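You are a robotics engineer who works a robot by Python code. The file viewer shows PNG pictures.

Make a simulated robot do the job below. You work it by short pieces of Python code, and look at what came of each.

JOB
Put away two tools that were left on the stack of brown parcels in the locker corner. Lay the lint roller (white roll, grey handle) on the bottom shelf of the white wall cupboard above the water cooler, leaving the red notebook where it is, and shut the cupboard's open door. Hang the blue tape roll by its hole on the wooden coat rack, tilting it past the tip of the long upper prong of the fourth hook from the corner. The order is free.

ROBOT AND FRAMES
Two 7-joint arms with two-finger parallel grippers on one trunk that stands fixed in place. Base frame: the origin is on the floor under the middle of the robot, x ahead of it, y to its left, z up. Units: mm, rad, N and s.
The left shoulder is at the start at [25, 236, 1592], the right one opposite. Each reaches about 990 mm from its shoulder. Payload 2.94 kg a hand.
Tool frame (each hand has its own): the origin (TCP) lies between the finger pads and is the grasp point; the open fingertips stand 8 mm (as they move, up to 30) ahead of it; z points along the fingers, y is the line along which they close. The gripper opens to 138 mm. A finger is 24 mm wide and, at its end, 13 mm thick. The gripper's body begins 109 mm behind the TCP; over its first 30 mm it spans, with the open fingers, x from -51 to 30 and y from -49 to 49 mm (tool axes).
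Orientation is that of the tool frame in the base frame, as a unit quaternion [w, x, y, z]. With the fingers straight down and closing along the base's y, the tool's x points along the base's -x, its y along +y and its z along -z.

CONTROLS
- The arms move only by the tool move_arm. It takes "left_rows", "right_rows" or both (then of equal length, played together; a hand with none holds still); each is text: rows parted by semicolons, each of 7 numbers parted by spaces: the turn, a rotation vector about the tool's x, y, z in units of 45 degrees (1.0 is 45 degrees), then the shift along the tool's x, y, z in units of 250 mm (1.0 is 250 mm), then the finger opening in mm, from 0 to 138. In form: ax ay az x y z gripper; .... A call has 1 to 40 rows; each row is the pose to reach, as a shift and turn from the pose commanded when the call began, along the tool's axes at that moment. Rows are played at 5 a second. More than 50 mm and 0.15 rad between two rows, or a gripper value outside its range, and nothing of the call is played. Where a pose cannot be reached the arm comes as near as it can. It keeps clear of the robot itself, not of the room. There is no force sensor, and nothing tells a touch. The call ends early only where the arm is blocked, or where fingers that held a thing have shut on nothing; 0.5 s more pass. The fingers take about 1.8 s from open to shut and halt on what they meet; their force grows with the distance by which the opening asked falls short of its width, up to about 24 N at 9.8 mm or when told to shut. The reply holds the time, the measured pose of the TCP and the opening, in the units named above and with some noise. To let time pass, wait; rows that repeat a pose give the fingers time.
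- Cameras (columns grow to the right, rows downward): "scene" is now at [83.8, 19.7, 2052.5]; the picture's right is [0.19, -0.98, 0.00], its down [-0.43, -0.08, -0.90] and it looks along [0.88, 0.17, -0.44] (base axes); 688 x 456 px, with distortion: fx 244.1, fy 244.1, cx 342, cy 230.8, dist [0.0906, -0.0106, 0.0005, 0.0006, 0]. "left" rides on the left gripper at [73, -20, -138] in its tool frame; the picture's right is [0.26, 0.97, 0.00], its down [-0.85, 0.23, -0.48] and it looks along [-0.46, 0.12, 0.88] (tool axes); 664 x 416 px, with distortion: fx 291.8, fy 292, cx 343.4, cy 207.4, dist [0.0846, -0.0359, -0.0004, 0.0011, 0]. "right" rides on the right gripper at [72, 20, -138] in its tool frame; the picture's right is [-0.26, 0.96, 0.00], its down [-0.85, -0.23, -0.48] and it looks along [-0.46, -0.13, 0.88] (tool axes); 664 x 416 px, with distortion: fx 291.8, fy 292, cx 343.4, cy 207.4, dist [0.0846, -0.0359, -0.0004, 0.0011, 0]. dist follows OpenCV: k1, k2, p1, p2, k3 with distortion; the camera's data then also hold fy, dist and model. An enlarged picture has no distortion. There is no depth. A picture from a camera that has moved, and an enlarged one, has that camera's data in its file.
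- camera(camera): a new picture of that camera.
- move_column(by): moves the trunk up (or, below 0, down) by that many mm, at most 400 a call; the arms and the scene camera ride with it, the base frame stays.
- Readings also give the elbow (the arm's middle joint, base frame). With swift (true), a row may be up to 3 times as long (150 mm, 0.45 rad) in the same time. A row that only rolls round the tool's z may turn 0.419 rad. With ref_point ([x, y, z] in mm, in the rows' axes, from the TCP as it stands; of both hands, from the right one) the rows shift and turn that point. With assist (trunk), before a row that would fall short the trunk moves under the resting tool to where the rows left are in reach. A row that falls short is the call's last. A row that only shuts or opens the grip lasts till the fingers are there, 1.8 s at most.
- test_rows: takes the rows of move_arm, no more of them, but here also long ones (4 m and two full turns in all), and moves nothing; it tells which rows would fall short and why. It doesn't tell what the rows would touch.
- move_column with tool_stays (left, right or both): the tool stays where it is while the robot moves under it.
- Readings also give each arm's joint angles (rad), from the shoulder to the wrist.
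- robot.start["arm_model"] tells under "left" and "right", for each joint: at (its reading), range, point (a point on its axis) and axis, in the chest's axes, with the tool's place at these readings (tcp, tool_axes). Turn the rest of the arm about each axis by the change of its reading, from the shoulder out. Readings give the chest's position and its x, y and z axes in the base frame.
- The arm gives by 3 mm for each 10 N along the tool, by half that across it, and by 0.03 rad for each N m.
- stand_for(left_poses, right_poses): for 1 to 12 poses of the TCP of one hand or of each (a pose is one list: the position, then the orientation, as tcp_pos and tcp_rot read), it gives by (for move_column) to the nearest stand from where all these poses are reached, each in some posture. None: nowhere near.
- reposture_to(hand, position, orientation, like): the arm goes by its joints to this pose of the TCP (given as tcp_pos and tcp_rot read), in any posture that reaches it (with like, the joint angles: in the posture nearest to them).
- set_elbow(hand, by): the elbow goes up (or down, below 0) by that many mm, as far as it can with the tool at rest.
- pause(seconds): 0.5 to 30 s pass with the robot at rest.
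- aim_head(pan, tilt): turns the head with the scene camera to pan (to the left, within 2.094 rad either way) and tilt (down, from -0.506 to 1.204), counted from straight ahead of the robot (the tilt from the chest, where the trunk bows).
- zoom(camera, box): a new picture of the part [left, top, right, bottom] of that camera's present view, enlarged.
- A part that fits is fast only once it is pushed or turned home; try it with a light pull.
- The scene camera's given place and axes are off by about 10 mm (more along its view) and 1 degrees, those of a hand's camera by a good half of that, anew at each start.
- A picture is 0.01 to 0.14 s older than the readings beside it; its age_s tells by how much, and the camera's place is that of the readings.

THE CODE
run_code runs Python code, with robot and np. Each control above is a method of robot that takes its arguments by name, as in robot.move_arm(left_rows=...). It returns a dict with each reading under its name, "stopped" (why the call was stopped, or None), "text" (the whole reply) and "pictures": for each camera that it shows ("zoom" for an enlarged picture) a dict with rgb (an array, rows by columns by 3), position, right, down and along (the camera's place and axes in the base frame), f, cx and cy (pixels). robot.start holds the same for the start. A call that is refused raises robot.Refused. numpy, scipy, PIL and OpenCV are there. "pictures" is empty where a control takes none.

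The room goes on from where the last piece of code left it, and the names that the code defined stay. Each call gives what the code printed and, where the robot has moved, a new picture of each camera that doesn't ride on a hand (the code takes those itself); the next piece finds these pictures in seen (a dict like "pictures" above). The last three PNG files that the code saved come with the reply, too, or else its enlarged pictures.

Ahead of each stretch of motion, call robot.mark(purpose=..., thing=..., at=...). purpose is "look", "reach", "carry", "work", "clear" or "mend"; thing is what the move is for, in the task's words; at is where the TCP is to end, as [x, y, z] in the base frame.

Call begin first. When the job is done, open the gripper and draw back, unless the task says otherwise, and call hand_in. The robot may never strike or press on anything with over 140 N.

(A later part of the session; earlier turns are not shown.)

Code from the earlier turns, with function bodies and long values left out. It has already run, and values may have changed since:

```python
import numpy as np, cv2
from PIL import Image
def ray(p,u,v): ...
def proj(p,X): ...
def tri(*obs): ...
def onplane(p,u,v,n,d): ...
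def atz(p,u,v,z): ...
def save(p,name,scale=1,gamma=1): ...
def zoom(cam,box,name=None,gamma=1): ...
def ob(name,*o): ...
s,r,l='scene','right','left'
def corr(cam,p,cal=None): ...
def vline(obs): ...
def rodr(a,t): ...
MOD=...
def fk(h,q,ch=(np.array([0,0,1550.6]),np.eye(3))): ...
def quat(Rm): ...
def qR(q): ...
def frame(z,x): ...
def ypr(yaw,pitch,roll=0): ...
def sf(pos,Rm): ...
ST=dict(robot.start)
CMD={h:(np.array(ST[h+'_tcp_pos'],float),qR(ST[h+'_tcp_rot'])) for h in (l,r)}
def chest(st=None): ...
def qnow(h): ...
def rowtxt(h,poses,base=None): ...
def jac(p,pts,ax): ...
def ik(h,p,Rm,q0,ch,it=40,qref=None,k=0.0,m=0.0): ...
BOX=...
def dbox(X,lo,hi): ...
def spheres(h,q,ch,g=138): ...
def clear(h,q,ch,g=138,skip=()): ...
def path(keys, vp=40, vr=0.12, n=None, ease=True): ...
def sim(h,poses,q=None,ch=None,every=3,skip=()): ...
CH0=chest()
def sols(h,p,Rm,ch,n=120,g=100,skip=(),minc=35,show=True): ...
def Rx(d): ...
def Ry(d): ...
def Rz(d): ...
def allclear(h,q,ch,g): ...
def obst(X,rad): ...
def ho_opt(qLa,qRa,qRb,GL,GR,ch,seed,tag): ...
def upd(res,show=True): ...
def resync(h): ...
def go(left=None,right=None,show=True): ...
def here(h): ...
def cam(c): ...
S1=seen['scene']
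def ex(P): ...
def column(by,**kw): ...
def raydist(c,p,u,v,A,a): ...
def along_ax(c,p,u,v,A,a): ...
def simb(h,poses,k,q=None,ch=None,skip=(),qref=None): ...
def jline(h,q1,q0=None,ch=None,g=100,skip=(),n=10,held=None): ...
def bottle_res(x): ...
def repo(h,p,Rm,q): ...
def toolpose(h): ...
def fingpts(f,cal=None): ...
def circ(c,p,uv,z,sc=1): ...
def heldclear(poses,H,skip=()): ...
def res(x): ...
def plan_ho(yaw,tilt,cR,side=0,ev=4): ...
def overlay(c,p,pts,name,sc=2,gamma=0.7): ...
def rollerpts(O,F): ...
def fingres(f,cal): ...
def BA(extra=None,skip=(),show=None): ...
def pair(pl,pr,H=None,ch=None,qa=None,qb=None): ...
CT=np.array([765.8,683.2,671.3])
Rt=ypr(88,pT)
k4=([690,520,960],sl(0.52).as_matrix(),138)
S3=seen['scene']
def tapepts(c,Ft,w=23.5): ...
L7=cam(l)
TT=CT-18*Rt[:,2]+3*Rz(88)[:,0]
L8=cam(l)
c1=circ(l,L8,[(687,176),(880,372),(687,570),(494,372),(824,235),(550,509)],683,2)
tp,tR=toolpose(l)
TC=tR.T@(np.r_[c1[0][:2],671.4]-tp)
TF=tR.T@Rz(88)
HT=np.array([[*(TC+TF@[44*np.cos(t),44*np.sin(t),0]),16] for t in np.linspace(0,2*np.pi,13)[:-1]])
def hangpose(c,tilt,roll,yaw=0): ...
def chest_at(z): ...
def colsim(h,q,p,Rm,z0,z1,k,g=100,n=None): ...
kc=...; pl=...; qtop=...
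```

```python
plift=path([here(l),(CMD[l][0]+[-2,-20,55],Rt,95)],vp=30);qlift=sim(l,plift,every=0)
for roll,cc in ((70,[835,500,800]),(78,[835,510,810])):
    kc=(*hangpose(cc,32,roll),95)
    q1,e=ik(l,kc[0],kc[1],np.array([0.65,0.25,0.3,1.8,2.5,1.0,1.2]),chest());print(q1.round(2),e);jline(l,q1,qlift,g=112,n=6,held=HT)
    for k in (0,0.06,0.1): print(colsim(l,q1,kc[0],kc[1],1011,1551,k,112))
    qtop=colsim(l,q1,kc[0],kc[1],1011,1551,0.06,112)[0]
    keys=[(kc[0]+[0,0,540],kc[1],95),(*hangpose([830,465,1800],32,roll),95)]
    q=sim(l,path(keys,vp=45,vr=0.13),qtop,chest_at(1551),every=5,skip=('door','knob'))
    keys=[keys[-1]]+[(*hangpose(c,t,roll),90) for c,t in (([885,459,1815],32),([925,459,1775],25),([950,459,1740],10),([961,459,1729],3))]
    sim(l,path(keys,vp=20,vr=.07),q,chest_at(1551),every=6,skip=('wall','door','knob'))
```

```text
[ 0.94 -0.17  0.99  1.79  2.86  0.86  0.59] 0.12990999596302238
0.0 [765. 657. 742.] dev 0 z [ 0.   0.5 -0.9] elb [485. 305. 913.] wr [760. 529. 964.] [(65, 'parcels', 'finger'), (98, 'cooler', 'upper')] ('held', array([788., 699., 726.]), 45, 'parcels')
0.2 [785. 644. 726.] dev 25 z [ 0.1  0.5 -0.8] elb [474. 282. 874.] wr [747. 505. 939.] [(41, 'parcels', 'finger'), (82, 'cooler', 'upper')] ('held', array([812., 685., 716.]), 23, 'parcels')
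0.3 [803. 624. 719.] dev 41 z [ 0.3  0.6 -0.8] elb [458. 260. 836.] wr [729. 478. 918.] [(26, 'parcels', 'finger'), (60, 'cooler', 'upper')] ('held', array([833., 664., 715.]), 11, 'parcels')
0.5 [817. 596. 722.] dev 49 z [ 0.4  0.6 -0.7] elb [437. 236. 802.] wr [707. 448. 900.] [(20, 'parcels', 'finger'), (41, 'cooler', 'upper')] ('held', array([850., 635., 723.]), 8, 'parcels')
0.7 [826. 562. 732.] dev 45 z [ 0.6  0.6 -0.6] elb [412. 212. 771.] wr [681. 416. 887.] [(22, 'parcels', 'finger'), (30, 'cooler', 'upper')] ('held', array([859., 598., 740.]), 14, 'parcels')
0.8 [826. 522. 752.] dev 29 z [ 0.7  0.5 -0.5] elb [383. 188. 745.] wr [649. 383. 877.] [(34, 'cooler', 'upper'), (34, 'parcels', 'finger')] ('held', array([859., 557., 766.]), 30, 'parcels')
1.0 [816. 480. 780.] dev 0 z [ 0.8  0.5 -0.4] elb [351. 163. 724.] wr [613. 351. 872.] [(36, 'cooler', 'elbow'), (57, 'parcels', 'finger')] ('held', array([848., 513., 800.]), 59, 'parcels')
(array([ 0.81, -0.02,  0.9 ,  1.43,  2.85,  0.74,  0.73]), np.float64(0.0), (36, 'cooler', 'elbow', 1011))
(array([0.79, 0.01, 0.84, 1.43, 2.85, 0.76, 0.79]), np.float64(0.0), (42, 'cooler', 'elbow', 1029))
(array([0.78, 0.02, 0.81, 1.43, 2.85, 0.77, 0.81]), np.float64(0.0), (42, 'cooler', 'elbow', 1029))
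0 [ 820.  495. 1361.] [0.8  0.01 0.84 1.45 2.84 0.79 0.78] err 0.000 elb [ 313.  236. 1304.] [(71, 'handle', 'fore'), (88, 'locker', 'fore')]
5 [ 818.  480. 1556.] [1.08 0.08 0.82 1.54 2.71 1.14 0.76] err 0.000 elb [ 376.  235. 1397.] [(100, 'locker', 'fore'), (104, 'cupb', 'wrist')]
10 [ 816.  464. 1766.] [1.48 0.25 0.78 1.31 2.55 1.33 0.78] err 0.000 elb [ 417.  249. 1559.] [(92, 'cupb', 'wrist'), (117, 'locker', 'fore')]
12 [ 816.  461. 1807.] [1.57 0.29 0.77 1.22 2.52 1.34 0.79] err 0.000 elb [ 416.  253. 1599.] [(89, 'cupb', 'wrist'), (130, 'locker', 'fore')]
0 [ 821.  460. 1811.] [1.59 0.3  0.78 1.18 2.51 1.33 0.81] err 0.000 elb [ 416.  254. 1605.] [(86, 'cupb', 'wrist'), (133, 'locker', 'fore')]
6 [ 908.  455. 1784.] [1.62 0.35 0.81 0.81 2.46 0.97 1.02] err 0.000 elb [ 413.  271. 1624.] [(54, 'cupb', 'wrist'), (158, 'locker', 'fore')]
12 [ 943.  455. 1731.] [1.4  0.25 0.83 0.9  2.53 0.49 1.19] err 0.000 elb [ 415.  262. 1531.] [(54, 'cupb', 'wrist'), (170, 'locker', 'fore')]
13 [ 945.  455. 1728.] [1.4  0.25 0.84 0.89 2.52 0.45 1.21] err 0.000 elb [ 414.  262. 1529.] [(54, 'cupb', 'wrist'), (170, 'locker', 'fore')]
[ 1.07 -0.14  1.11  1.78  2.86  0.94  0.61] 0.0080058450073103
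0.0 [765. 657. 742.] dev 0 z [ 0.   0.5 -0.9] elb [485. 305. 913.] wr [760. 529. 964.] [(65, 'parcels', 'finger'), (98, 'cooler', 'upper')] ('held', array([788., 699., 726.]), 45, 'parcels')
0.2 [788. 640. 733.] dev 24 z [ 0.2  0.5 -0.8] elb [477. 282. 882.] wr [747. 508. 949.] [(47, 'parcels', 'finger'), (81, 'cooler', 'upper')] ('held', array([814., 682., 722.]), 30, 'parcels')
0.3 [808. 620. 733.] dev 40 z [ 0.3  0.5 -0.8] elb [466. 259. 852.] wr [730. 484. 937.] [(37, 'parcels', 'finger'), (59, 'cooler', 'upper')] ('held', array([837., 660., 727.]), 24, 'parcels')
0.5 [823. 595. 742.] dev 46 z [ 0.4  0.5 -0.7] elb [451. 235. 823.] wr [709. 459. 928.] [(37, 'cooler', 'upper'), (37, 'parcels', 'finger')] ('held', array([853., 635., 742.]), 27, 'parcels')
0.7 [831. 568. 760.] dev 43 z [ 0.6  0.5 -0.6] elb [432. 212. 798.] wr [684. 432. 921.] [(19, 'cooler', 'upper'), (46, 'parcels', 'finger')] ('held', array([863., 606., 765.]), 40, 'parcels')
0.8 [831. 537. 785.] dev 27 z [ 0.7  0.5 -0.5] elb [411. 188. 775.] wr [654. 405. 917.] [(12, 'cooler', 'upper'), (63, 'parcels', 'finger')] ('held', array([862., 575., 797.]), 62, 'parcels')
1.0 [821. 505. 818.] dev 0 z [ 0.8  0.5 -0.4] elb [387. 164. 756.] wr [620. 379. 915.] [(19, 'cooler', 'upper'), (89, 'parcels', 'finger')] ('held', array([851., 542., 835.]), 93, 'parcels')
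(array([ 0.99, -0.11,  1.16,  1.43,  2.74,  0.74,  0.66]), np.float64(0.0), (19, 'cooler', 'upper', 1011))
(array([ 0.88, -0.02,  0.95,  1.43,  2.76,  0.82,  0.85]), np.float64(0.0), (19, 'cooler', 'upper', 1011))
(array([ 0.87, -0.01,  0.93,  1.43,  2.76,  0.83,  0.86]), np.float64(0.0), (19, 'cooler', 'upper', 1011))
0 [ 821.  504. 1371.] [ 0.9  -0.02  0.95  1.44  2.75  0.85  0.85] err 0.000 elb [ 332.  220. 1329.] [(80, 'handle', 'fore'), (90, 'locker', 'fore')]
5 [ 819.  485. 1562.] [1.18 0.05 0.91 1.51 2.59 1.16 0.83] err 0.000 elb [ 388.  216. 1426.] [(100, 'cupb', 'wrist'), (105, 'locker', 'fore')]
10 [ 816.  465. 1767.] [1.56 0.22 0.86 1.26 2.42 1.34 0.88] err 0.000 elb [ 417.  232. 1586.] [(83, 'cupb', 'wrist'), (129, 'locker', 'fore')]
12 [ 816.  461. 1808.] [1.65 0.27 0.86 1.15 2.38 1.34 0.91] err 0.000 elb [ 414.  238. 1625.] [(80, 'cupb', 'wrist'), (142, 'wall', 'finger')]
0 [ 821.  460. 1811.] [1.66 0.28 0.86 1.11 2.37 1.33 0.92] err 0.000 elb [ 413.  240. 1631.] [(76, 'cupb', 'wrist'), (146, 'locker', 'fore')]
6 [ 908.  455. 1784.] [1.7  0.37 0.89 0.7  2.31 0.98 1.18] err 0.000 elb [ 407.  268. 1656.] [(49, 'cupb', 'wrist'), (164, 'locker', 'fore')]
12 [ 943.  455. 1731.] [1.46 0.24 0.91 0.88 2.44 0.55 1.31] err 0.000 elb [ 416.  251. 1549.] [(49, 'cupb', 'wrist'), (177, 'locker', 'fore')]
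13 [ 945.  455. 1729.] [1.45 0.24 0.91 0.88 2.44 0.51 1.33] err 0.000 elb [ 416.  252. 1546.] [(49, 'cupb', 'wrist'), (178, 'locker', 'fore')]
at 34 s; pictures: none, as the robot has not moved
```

```python
plift=path([here(l),(CMD[l][0]+[-2,-22,65],Rt,95)],vp=30);qlift=sim(l,plift,every=0)
q1=np.array([0.82,0.2,0.42,1.68,2.3,1.42,1.0]);pc,Rc,_,_=fk(l,q1,chest());jline(l,q1,qlift,g=112,n=6,held=HT)
for k in (0,0.06,0.1): print(colsim(l,q1,pc,Rc,1011,1551,k,112))
qtop=colsim(l,q1,pc,Rc,1011,1551,0.06,112)[0]
for roll in (65,75):
    keys=[(pc+[0,0,540],Rc,95),(*hangpose([830,465,1800],32,roll),95)]
    q=sim(l,path(keys,vp=45,vr=0.13),qtop,chest_at(1551),every=5,skip=('door','knob'))
    keys=[keys[-1]]+[(*hangpose(c,t,roll),90) for c,t in (([885,459,1815],32),([925,459,1775],25),([950,459,1740],10),([961,459,1729],3))]
    sim(l,path(keys,vp=20,vr=.07),q,chest_at(1551),every=6,skip=('wall','door','knob'))
```

```text
0.0 [765. 655. 752.] dev 0 z [ 0.   0.5 -0.9] elb [486. 303. 917.] wr [760. 527. 974.] [(75, 'parcels', 'finger'), (96, 'cooler', 'upper')] ('held', array([788., 697., 736.]), 55, 'parcels')
0.2 [746. 679. 761.] dev 23 z [ 0.   0.6 -0.8] elb [474. 303. 880.] wr [745. 522. 964.] [(82, 'parcels', 'finger'), (94, 'locker', 'fore')] ('held', array([767., 724., 751.]), 58, 'parcels')
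0.3 [738. 685. 773.] dev 37 z [ 0.   0.7 -0.7] elb [457. 303. 843.] wr [733. 503. 954.] [(91, 'locker', 'fore'), (91, 'parcels', 'finger')] ('held', array([758., 731., 770.]), 66, 'parcels')
0.5 [739. 673. 783.] dev 43 z [ 0.1  0.8 -0.6] elb [436. 301. 808.] wr [722. 472. 942.] [(96, 'locker', 'fore'), (97, 'parcels', 'finger')] ('held', array([759., 719., 787.]), 72, 'parcels')
0.7 [746. 644. 787.] dev 38 z [ 0.1  0.8 -0.5] elb [412. 299. 775.] wr [709. 430. 925.] [(98, 'parcels', 'finger'), (108, 'locker', 'fore')] ('held', array([768., 688., 797.]), 73, 'parcels')
0.8 [755. 598. 783.] dev 24 z [ 0.2  0.8 -0.5] elb [383. 296. 744.] wr [693. 380. 903.] [(90, 'parcels', 'finger'), (117, 'cooler', 'upper')] ('held', array([781., 640., 796.]), 66, 'parcels')
1.0 [762. 538. 768.] dev 0 z [ 0.4  0.8 -0.4] elb [352. 292. 716.] wr [669. 324. 878.] [(72, 'parcels', 'finger'), (121, 'cooler', 'elbow')] ('held', array([791., 576., 785.]), 50, 'parcels')
(array([0.81, 0.19, 0.4 , 1.26, 2.22, 1.29, 1.16]), np.float64(0.0), (72, 'parcels', 'finger', 1011))
(array([ 1.04, -0.13,  1.05,  1.32,  1.77,  0.89,  0.95]), np.float64(0.0), (55, 'cooler', 'elbow', 1191))
(array([ 1.09, -0.16,  1.15,  1.32,  1.71,  0.83,  0.93]), np.float64(0.0), (35, 'cooler', 'elbow', 1173))
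0 [ 763.  535. 1322.] [ 1.05 -0.14  1.05  1.35  1.8   0.89  0.91] err 0.000 elb [ 351.  166. 1368.] [(103, 'bottle', 'elbow'), (107, 'cupb', 'wrist')]
5 [ 784.  506. 1516.] [ 1.26 -0.12  1.07  1.56  2.13  1.01  0.55] err 0.000 elb [ 381.  150. 1438.] [(63, 'cupb', 'wrist'), (102, 'bottle', 'upper')]
10 [ 807.  474. 1724.] [1.56 0.03 1.1  1.44 2.3  1.16 0.46] err 0.000 elb [ 410.  171. 1560.] [(88, 'cupb', 'wrist'), (122, 'locker', 'fore')]
13 [ 815.  461. 1807.] [1.69 0.12 1.11 1.3  2.33 1.17 0.49] err 0.000 elb [ 410.  188. 1620.] [(97, 'cupb', 'wrist'), (123, 'locker', 'fore')]
0 [ 821.  460. 1810.] [1.7  0.13 1.12 1.27 2.32 1.16 0.51] err 0.000 elb [ 410.  191. 1625.] [(93, 'cupb', 'wrist'), (126, 'locker', 'fore')]
6 [ 907.  455. 1783.] [1.68 0.23 1.15 0.92 2.3  0.84 0.73] err 0.000 elb [ 413.  227. 1627.] [(59, 'cupb', 'wrist'), (163, 'locker', 'fore')]
12 [ 943.  455. 1730.] [1.46 0.17 1.14 0.9  2.62 0.32 0.74] err 0.000 elb [ 415.  230. 1538.] [(59, 'cupb', 'wrist'), (176, 'bottle', 'upper')]
13 [ 945.  455. 1728.] [1.45 0.17 1.13 0.89 2.64 0.29 0.75] err 0.000 elb [ 415.  233. 1535.] [(59, 'cupb', 'wrist'), (176, 'bottle', 'upper')]
0 [ 764.  535. 1322.] [ 1.05 -0.14  1.05  1.34  1.8   0.89  0.91] err 0.000 elb [ 351.  166. 1369.] [(103, 'bottle', 'elbow'), (106, 'cupb', 'wrist')]
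5 [ 784.  506. 1516.] [ 1.29 -0.11  1.09  1.52  2.07  1.04  0.63] err 0.000 elb [ 385.  150. 1450.] [(59, 'cupb', 'wrist'), (103, 'bottle', 'upper')]
10 [ 807.  474. 1724.] [1.62 0.05 1.12 1.38 2.18 1.18 0.64] err 0.000 elb [ 410.  170. 1582.] [(77, 'cupb', 'wrist'), (131, 'locker', 'fore')]
13 [ 816.  461. 1808.] [1.75 0.14 1.14 1.22 2.19 1.19 0.71] err 0.000 elb [ 407.  187. 1644.] [(84, 'cupb', 'wrist'), (141, 'locker', 'fore')]
0 [ 821.  460. 1811.] [1.76 0.15 1.14 1.18 2.18 1.18 0.73] err 0.000 elb [ 406.  191. 1650.] [(80, 'cupb', 'wrist'), (145, 'locker', 'fore')]
6 [ 908.  455. 1784.] [1.75 0.27 1.17 0.79 2.14 0.88 1.  ] err 0.000 elb [ 408.  236. 1657.] [(51, 'cupb', 'wrist'), (171, 'locker', 'fore')]
12 [ 943.  455. 1731.] [1.53 0.16 1.19 0.91 2.42 0.41 1.02] err 0.000 elb [ 416.  221. 1559.] [(51, 'cupb', 'wrist'), (184, 'bottle', 'upper')]
13 [ 945.  455. 1729.] [1.52 0.16 1.19 0.9  2.43 0.38 1.03] err 0.000 elb [ 416.  223. 1556.] [(51, 'cupb', 'wrist'), (182, 'bottle', 'upper')]
at 34 s; pictures: none, as the robot has not moved
```

```python
pc2=pc+[-8,35,15];q1,e=ik(l,pc2,Rc,q1,chest());jline(l,q1,qlift,g=112,n=4,held=HT)
for k in (0,0.06,0.1): print(colsim(l,q1,pc2,Rc,1011,1551,k,112))
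robot.mark(purpose='carry',thing='blue tape roll',at=[945,455,1728])
go(plift,show=False)
if ST['left_width']>105:
    repo(l,pc2,Rc,q1)
tp,tR=toolpose(l);L9=cam(l);overlay(l,L9,tapepts(tp+tR@TC,tR@TF),'a.png')
```

```text
0.0 [765. 655. 752.] dev 0 z [ 0.   0.5 -0.9] elb [486. 303. 917.] wr [760. 527. 974.] [(75, 'parcels', 'finger'), (96, 'cooler', 'upper')] ('held', array([788., 697., 736.]), 55, 'parcels')
0.2 [737. 692. 768.] dev 41 z [ 0.   0.7 -0.8] elb [465. 308. 862.] wr [734. 524. 962.] [(84, 'locker', 'fore'), (87, 'parcels', 'finger')] ('held', array([757., 738., 761.]), 63, 'parcels')
0.5 [732. 690. 788.] dev 58 z [ 0.1  0.8 -0.6] elb [436. 311. 810.] wr [713. 491. 949.] [(80, 'locker', 'fore'), (101, 'parcels', 'finger')] ('held', array([752., 736., 791.]), 77, 'parcels')
0.8 [742. 649. 796.] dev 44 z [ 0.2  0.8 -0.5] elb [398. 313. 762.] wr [692. 433. 926.] [(92, 'locker', 'fore'), (104, 'parcels', 'finger')] ('held', array([765., 693., 808.]), 80, 'parcels')
1.0 [754. 573. 783.] dev 0 z [ 0.4  0.8 -0.4] elb [352. 313. 720.] wr [661. 359. 893.] [(87, 'parcels', 'finger'), (123, 'locker', 'fore')] ('held', array([783., 611., 800.]), 65, 'parcels')
(array([0.8 , 0.23, 0.44, 1.29, 2.26, 1.28, 1.09]), np.float64(0.0), (85, 'handle', 'fore', 1425))
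(array([ 1.04, -0.09,  1.08,  1.35,  1.84,  0.88,  0.85]), np.float64(0.0), (73, 'cooler', 'elbow', 1191))
(array([ 1.09, -0.11,  1.17,  1.35,  1.79,  0.82,  0.83]), np.float64(0.0), (52, 'cooler', 'elbow', 1173))
left err [-0.9 -1.1  0.6] [-0.15  0.19  0.04] chest [85.4, 0.1, 1011.1]
STOPPED stopped (left hand): the arm was blocked; the commanded pose is now the measured one
time: 38.1
left_tcp_pos: [770.8, 610.2, 762.5]
left_tcp_rot: [-0.214, 0.648, 0.61, 0.402]
left_width: 112.1
left_joint angles: [1.236, 0.0, 1.154, 1.529, 2.021, 1.084, 0.579]
left_elbow: [436.9, 199.5, 807.9]
right_tcp_pos: [374.8, -134.0, 1124.1]
right_tcp_rot: [0.199, -0.319, 0.924, 0.066]
right_width: 30.5
right_joint angles: [2.035, 1.349, -0.384, 2.403, 2.381, -1.768, 1.166]
right_elbow: [334.8, -510.8, 1190.6]
trunk travel left (down, up): [-182.0, 552.0]
chest position: [85.4, -0.0, 1011.1]
chest axes: [[0.9715, -0.0008, -0.2369], [0.0008, 1.0, -0.0001], [0.2369, -0.0001, 0.9715]]
head pan, tilt: [0.187, 0.45]
stopped (left hand): the arm was blocked; the commanded pose is now the measured one
left err [ 16.8  37.6 -20.8] [-8.61  7.25  2.73]
at 38 s; pictures: scene, a.png
```

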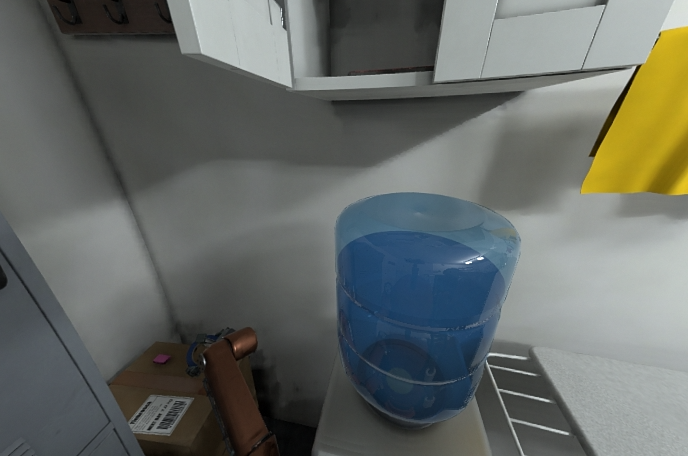

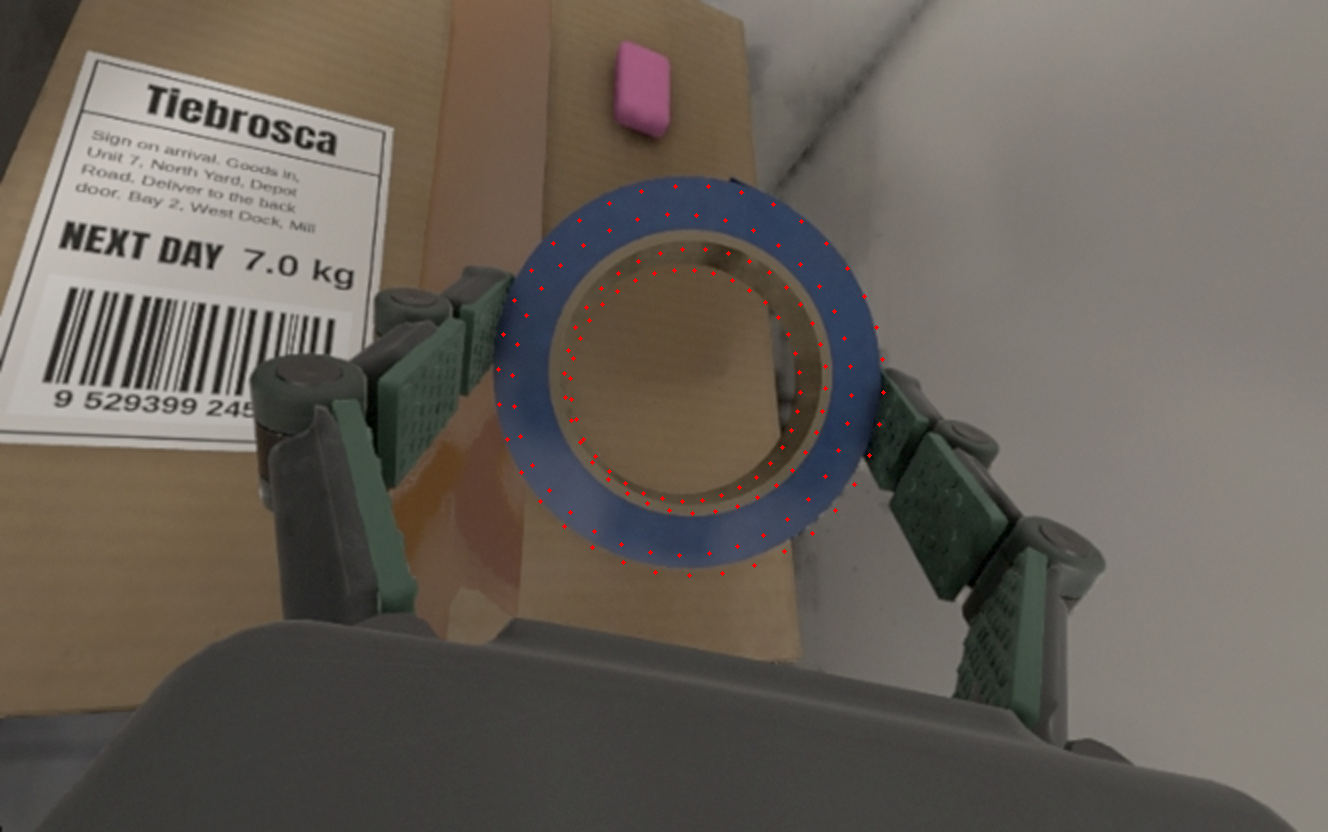

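```python
resync(l);S4=seen['scene']
d=np.abs(S4['rgb'].astype(int)-S3['rgb'].astype(int)).sum(2);Image.fromarray(np.clip(d*3,0,255).astype(np.uint8)).resize((1376,912)).save('a.png')
R8=cam(r);save(R8,'b.png',2,0.7)
print(clear(l,qnow(l),chest(),112))
q=qnow(l)
for i in range(8):
    pp,RR,pts,ax=fk(l,q,chest());nn=np.linalg.svd(jac(pp,pts,ax))[2][-1];nn*=-np.sign(nn[2]);q,e=ik(l,*CMD[l],q+0.17*nn,chest());print(q.round(2),fk(l,q,chest())[2][3].round(),clear(l,q,chest(),112,('parcels',)),colsim(l,q,*CMD[l],1011,1551,0.07,112))
```

```text
[(3, 'cooler', 'upper'), (72, 'parcels', 'finger')]
[1.17 0.04 1.04 1.52 2.08 1.16 0.63] [430. 216. 793.] [(24, 'cooler', 'upper'), (106, 'bottle', 'upper')] (array([1.26, 0.08, 1.4 , 1.03, 1.61, 0.89, 0.87]), np.float64(0.0), (21, 'cooler', 'upper', 1011))
[1.11 0.09 0.94 1.51 2.14 1.23 0.67] [421. 238. 780.] [(48, 'cooler', 'upper'), (126, 'locker', 'fore')] (array([1.26, 0.08, 1.38, 1.03, 1.62, 0.89, 0.87]), np.float64(0.0), (36, 'cooler', 'upper', 1083))
[1.06 0.15 0.84 1.5  2.21 1.31 0.73] [413. 261. 771.] [(72, 'cooler', 'upper'), (122, 'locker', 'fore')] (array([1.25, 0.08, 1.37, 1.03, 1.63, 0.9 , 0.87]), np.float64(0.0), (48, 'cooler', 'upper', 1119))
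[1.01 0.21 0.74 1.49 2.28 1.37 0.78] [405. 286. 764.] [(98, 'cooler', 'upper'), (114, 'locker', 'fore')] (array([1.25, 0.08, 1.36, 1.03, 1.64, 0.91, 0.87]), np.float64(0.0), (49, 'door', 'elbow', 1551))
[0.97 0.28 0.64 1.47 2.35 1.44 0.84] [397. 311. 761.] [(105, 'locker', 'fore'), (125, 'cooler', 'upper')] (array([1.24, 0.08, 1.35, 1.03, 1.65, 0.91, 0.87]), np.float64(0.0), (51, 'door', 'elbow', 1551))
[0.94 0.35 0.55 1.46 2.43 1.49 0.91] [390. 337. 761.] [(93, 'locker', 'fore'), (152, 'cooler', 'upper')] (array([1.23, 0.09, 1.33, 1.03, 1.66, 0.92, 0.87]), np.float64(0.0), (53, 'door', 'elbow', 1551))
[0.91 0.42 0.46 1.44 2.52 1.54 0.97] [383. 362. 765.] [(79, 'locker', 'fore'), (155, 'wall', 'finger')] (array([1.23, 0.09, 1.32, 1.03, 1.67, 0.92, 0.87]), np.float64(0.0), (54, 'door', 'elbow', 1551))
[0.9  0.5  0.37 1.43 2.61 1.58 1.04] [378. 387. 772.] [(64, 'locker', 'fore'), (155, 'wall', 'finger')] (array([1.22, 0.09, 1.31, 1.03, 1.68, 0.93, 0.87]), np.float64(0.0), (56, 'door', 'elbow', 1551))
at 38 s; pictures: a.png, b.png
```

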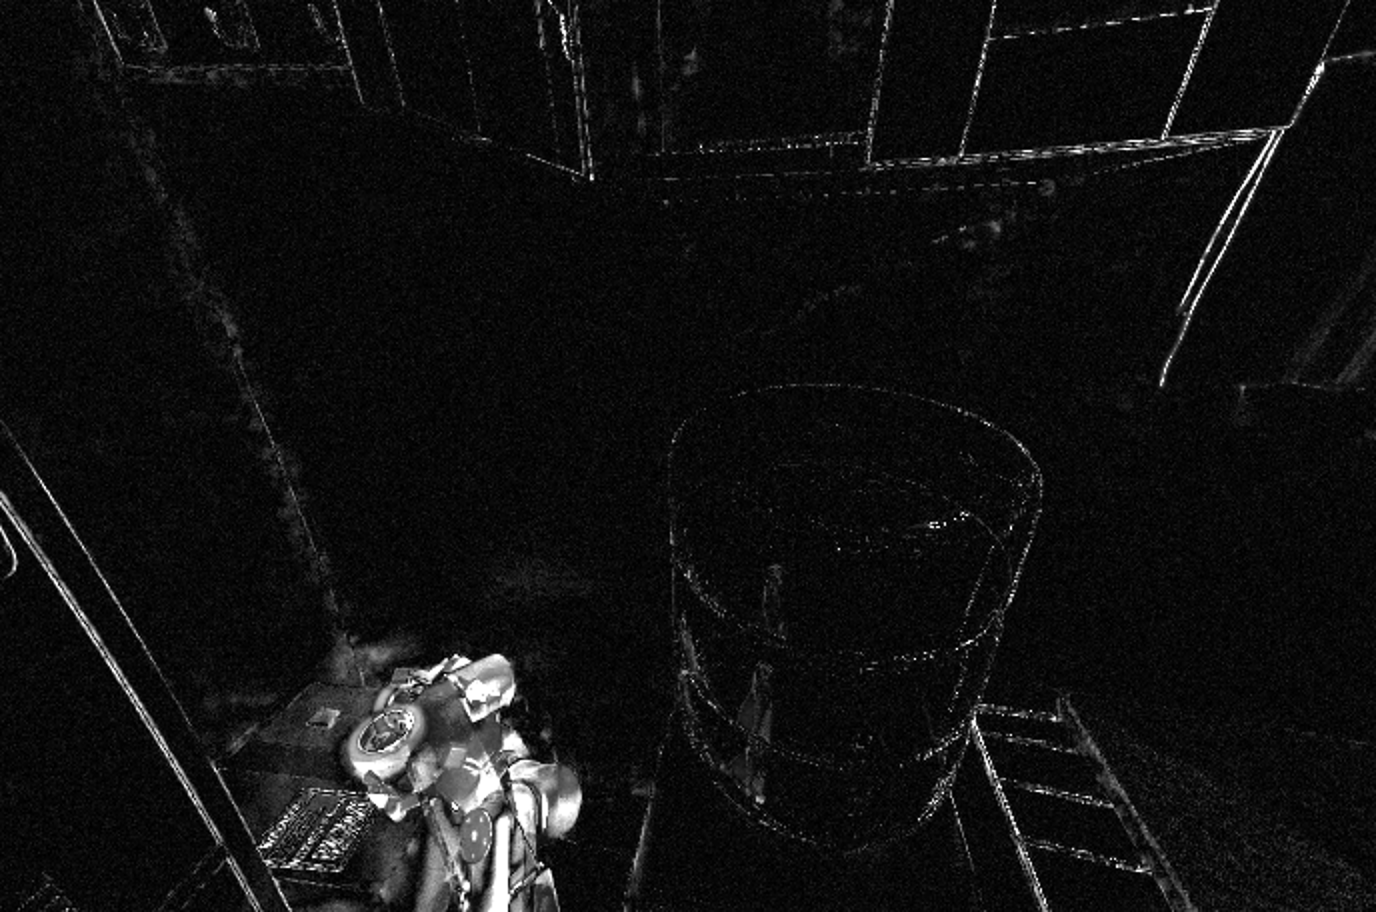

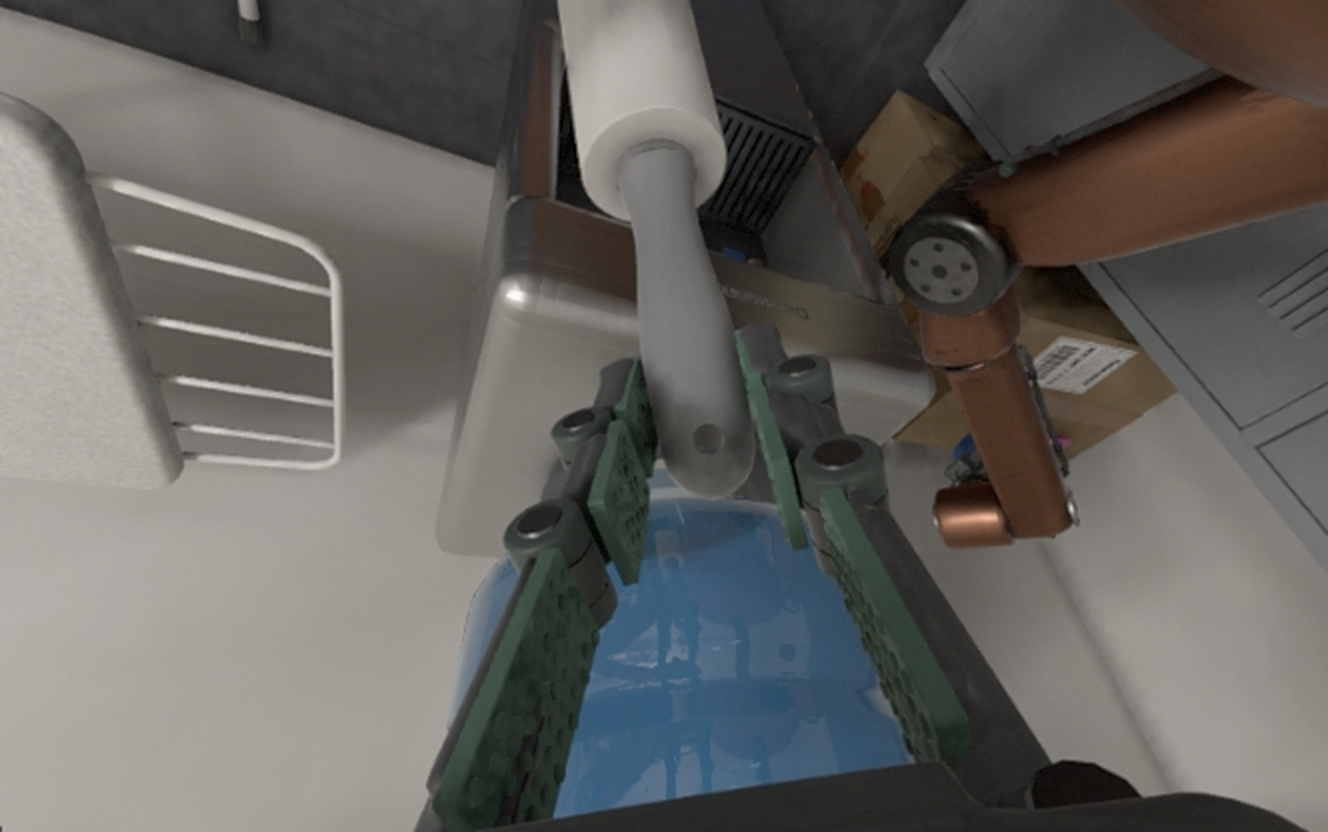

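```python
pp,RR,pts,ax=fk(l,qnow(l),chest())
print('disc along axis',along_ax(r,R8,939/2,270/2,pts[3],ax[3]),raydist(r,R8,939/2,270/2,pts[3],ax[3]),[raydist(r,R8,u/2,v/2,pts[3],ax[3]) for u,v in ((893,240),(1015,285))])
q_=np.array([2.621,-0.023,2.094,1.801,0.454,1.538,1.243]);pp,RR,pts,ax=fk(l,q_,CH0)
print(along_ax(s,S1,307,348,pts[3],ax[3]),[raydist(s,S1,u,v,pts[3],ax[3]) for u,v in ((318,287),(315,428))],'wrist',along_ax(s,S1,160,215,pts[5],ax[5]),along_ax(s,S1,250,211,pts[5],ax[5]),raydist(s,S1,235,196,pts[5],ax[5]))
_sph=spheres
def spheres(h,q,ch,g=138):
    X,rad,nm=_sph(h,q,ch,g);p,Rm,pts,ax=fk(h,q,ch)
    return np.vstack([X[:6],pts[3]+30*ax[3],pts[3]-30*ax[3],X[6:]]),np.r_[rad[:6],58,58,rad[6:]],nm[:6]+['elbowdisc']*2+nm[6:]
print(clear(l,qnow(l),chest(),112))
for dp,Rm in (([0,0,0],CMD[l][1]),([-10,45,20],CMD[l][1]),([0,60,20],CMD[l][1])):
    q=sim(l,path([here(l),(CMD[l][0]+dp+[0,0,.1],Rm,95)]),every=0);print(dp,q.round(2),clear(l,q,chest(),112))
    for k in (0,0.07,0.3): print('  ',colsim(l,q,CMD[l][0]+dp,Rm,1011,1551,k,112))
    q,_=ik(l,CMD[l][0]+dp,Rm,np.array([1.01,0.21,0.74,1.49,2.28,1.37,0.78]),chest());print(' low',q.round(2),clear(l,q,chest(),112))
    for k in (0,0.07,0.3): print('  ',colsim(l,q,CMD[l][0]+dp,Rm,1011,1551,k,112))
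```

```text
disc along axis 46.245947390982714 1.8621423949317635 [np.float64(47.29755458774909), np.float64(53.223861252157036)]
50.47385690369471 [np.float64(46.5525402536105), np.float64(46.71933625950762)] wrist 103.09656142542939 -52.26688627098288 40.745391593204246
[(-8, 'cooler', 'elbowdisc'), (72, 'parcels', 'finger')]
[0, 0, 0] [ 1.24 -0.    1.15  1.53  2.02  1.08  0.58] [(-9, 'cooler', 'elbowdisc'), (72, 'parcels', 'finger')]
   (array([1.16, 0.12, 1.16, 1.02, 1.8 , 1.01, 0.89]), np.float64(0.0), (-9, 'cooler', 'elbowdisc', 1011))
   (array([1.27, 0.08, 1.41, 1.03, 1.6 , 0.88, 0.87]), np.float64(0.0), (-10, 'cooler', 'elbowdisc', 1011))
   (array([1.31, 0.07, 1.5 , 1.03, 1.52, 0.83, 0.87]), np.float64(0.0), (-16, 'cooler', 'elbowdisc', 1029))
 low [1.01 0.21 0.74 1.49 2.28 1.37 0.78] [(72, 'parcels', 'finger'), (80, 'cooler', 'elbowdisc')]
   (array([1.01, 0.26, 0.74, 0.98, 2.14, 1.22, 1.01]), np.float64(0.0), (72, 'parcels', 'finger', 1011))
   (array([1.25, 0.08, 1.36, 1.03, 1.64, 0.91, 0.87]), np.float64(0.0), (41, 'door', 'elbowdisc', 1551))
   (array([1.31, 0.07, 1.5 , 1.03, 1.52, 0.83, 0.87]), np.float64(0.0), (-2, 'cooler', 'elbowdisc', 1083))
[-10, 45, 20] [1.25 0.08 1.18 1.51 2.08 1.09 0.5 ] [(18, 'cooler', 'elbowdisc'), (92, 'bottle', 'elbowdisc')]
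   (array([1.16, 0.19, 1.18, 1.02, 1.85, 1.  , 0.81]), np.float64(0.0), (18, 'cooler', 'elbowdisc', 1011))
   (array([1.29, 0.15, 1.46, 1.03, 1.63, 0.85, 0.77]), np.float64(0.0), (17, 'cooler', 'elbowdisc', 1011))
   (array([1.34, 0.14, 1.57, 1.03, 1.53, 0.79, 0.77]), np.float64(0.0), (9, 'cooler', 'elbowdisc', 1047))
 low [1.02 0.28 0.79 1.47 2.34 1.36 0.71] [(78, 'locker', 'fore'), (92, 'parcels', 'finger')]
   (array([1.02, 0.32, 0.77, 0.97, 2.18, 1.2 , 0.93]), np.float64(0.0), (45, 'handle', 'fore', 1479))
   (array([1.26, 0.15, 1.4 , 1.03, 1.67, 0.88, 0.78]), np.float64(0.0), (31, 'door', 'elbowdisc', 1551))
   (array([1.34, 0.14, 1.57, 1.03, 1.53, 0.79, 0.77]), np.float64(0.0), (9, 'door', 'elbowdisc', 1551))
[0, 60, 20] [1.26 0.13 1.19 1.44 2.08 1.07 0.52] [(34, 'cooler', 'elbowdisc'), (92, 'parcels', 'finger')]
   (array([1.18, 0.26, 1.18, 0.89, 1.83, 0.98, 0.87]), np.float64(0.0), (34, 'cooler', 'elbowdisc', 1011))
   (array([1.31, 0.22, 1.48, 0.9 , 1.57, 0.84, 0.84]), np.float64(0.0), (24, 'door', 'elbowdisc', 1551))
   (array([1.35, 0.22, 1.58, 0.9 , 1.47, 0.79, 0.84]), np.float64(0.0), (14, 'door', 'elbowdisc', 1551))
 low [1.04 0.32 0.8  1.4  2.34 1.33 0.73] [(72, 'locker', 'fore'), (92, 'parcels', 'finger')]
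   (array([1.06, 0.38, 0.79, 0.84, 2.16, 1.15, 0.98]), np.float64(0.0), (37, 'handle', 'fore', 1479))
   (array([1.28, 0.23, 1.43, 0.9 , 1.61, 0.86, 0.84]), np.float64(0.0), (29, 'door', 'elbowdisc', 1551))
   (array([1.35, 0.22, 1.58, 0.9 , 1.47, 0.79, 0.84]), np.float64(0.0), (14, 'door', 'elbowdisc', 1551))
at 38 s; pictures: none, as the robot has not moved
```

```python
pn=CMD[l][0]+[-2,70,25];pl=path([here(l),(pn,CMD[l][1],95)],vp=30)
q=sim(l,pl,every=1)
for k in (0,0.15,0.4): print('  ',colsim(l,q,pn,CMD[l][1],1011,1411,k,112))
robot.mark(purpose='mend',thing='blue tape roll (take the elbow off the water cooler)',at=pn.round().tolist())
go(pl)
R9=cam(r);save(R9,'b.png',1.5,0.7)
```

```text
0 [771. 618. 765.] [1.24 0.02 1.16 1.52 2.03 1.08 0.57] err 0.000 elb [440. 202. 810.] [(-4, 'cooler', 'elbowdisc'), (77, 'bottle', 'elbowdisc')]
1 [770. 634. 771.] [1.24 0.05 1.17 1.5  2.04 1.08 0.55] err 0.000 elb [444. 214. 814.] [(6, 'cooler', 'elbowdisc'), (82, 'parcels', 'finger')]
2 [769. 657. 779.] [1.25 0.1  1.18 1.47 2.07 1.08 0.53] err 0.000 elb [449. 231. 820.] [(23, 'cooler', 'elbowdisc'), (91, 'parcels', 'finger')]
3 [769. 672. 785.] [1.26 0.13 1.19 1.44 2.08 1.07 0.51] err 0.000 elb [452. 243. 825.] [(35, 'cooler', 'elbowdisc'), (94, 'locker', 'fore')]
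4 [769. 680. 788.] [1.26 0.15 1.2  1.43 2.09 1.07 0.51] err 0.000 elb [453. 250. 827.] [(41, 'cooler', 'elbowdisc'), (90, 'locker', 'fore')]
   (array([1.19, 0.25, 1.19, 0.97, 1.87, 0.99, 0.8 ]), np.float64(0.0), (41, 'cooler', 'elbowdisc', 1011))
   (array([1.35, 0.21, 1.55, 0.98, 1.57, 0.8 , 0.76]), np.float64(0.0), (36, 'cooler', 'elbowdisc', 1028))
   (array([1.38, 0.21, 1.6 , 0.98, 1.51, 0.77, 0.76]), np.float64(0.0), (27, 'cooler', 'elbowdisc', 1046))
time: 39.6
left_tcp_pos: [768.9, 681.2, 788.2]
left_tcp_rot: [-0.213, 0.65, 0.61, 0.401]
left_width: 112.1
left_joint angles: [1.262, 0.155, 1.194, 1.433, 2.091, 1.077, 0.503]
left_elbow: [453.6, 251.4, 827.2]
right_tcp_pos: [374.8, -134.6, 1124.3]
right_tcp_rot: [0.199, -0.319, 0.924, 0.066]
right_width: 30.5
right_joint angles: [2.033, 1.353, -0.382, 2.405, 2.382, -1.768, 1.166]
right_elbow: [334.9, -512.1, 1189.9]
left joints allow a turn about the tool's z of: [4.014, -2.618]
trunk travel left (down, up): [-182.0, 552.0]
chest position: [85.4, 0.1, 1011.1]
chest axes: [[0.9715, -0.0001, -0.237], [0.0001, 1.0, -0.0001], [0.237, 0.0001, 0.9715]]
head pan, tilt: [0.187, 0.45]
left err [0.1 1.  0.7] [-0.19  0.1  -0.16] chest [85.4, 0.1, 1011.1]
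at 40 s; pictures: scene, b.png
```

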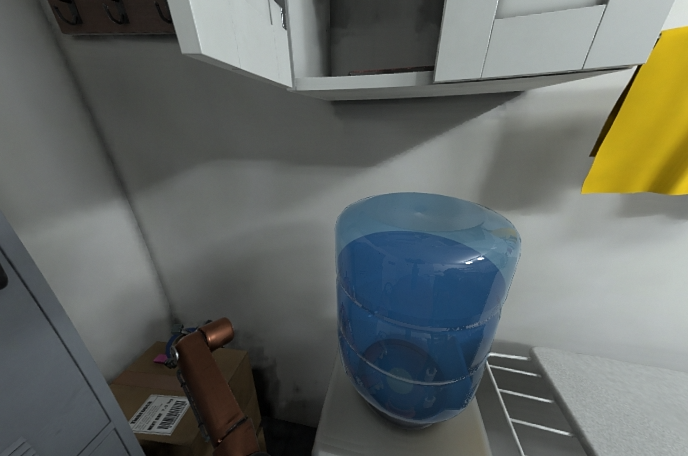

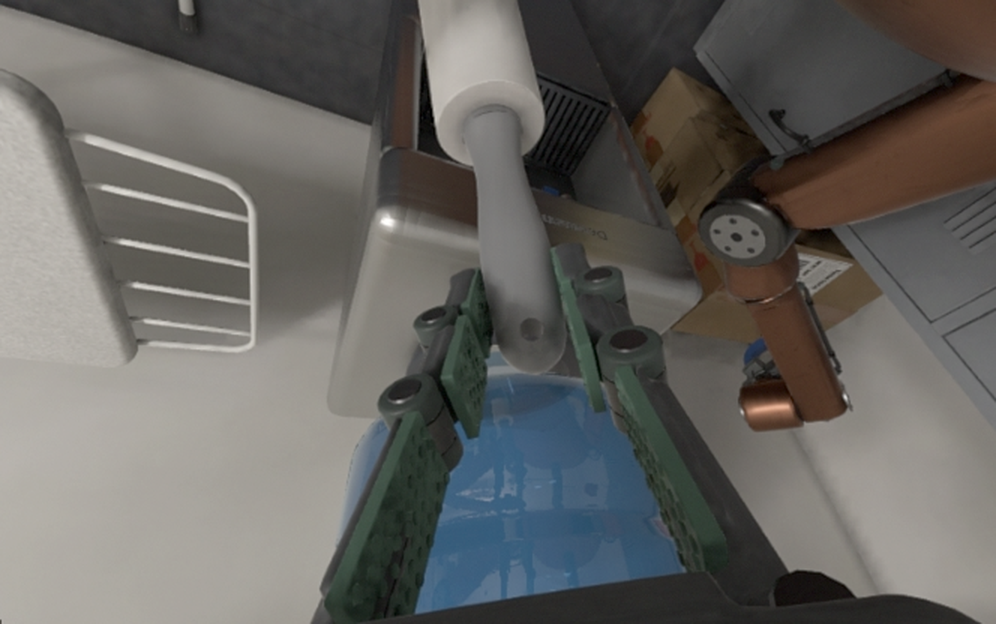

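```python
robot.mark(purpose='carry',thing='lint roller and blue tape roll',at=[750,142,1609])
column(400)
print(clear(l,qnow(l),chest(),112),clear(r,qnow(r),chest(),30))
S5=cam(s);zs15=zoom(s,[300,175,450,275],'a.png',0.8);save(zs15,'a.png',2,0.8)
zr14=zoom(r,[230,0,440,270]);save(zr14,'b.png',2,0.6);R10=cam(r);save(R10,'c.png',2,0.7);TP14=toolpose(r)
```

```text
time: 44.9
left_tcp_pos: [768.9, 681.2, 1185.2]
left_tcp_rot: [-0.213, 0.649, 0.61, 0.401]
left_width: 112.1
left_joint angles: [1.229, 0.257, 1.292, 0.911, 1.759, 0.932, 0.82]
left_elbow: [399.4, 294.7, 1312.4]
right_tcp_pos: [375.3, -135.4, 1522.2]
right_tcp_rot: [0.199, -0.32, 0.924, 0.067]
right_width: 30.5
right_joint angles: [1.707, 1.251, -0.51, 2.286, 2.157, -1.758, 0.976]
right_elbow: [268.1, -504.2, 1575.4]
trunk travel left (down, up): [-582.0, 152.0]
chest position: [3.3, -1.2, 1410.0]
chest axes: [[1.0, 0.0, -0.0064], [0.0, 1.0, -0.0001], [0.0064, 0.0001, 1.0]]
head pan, tilt: [0.187, 0.45]
[(68, 'handle', 'fore'), (76, 'locker', 'fore')] [(173, 'bottle', 'finger'), (296, 'cupb', 'finger')]
at 45 s; pictures: scene, a.png, b.png, c.png
```

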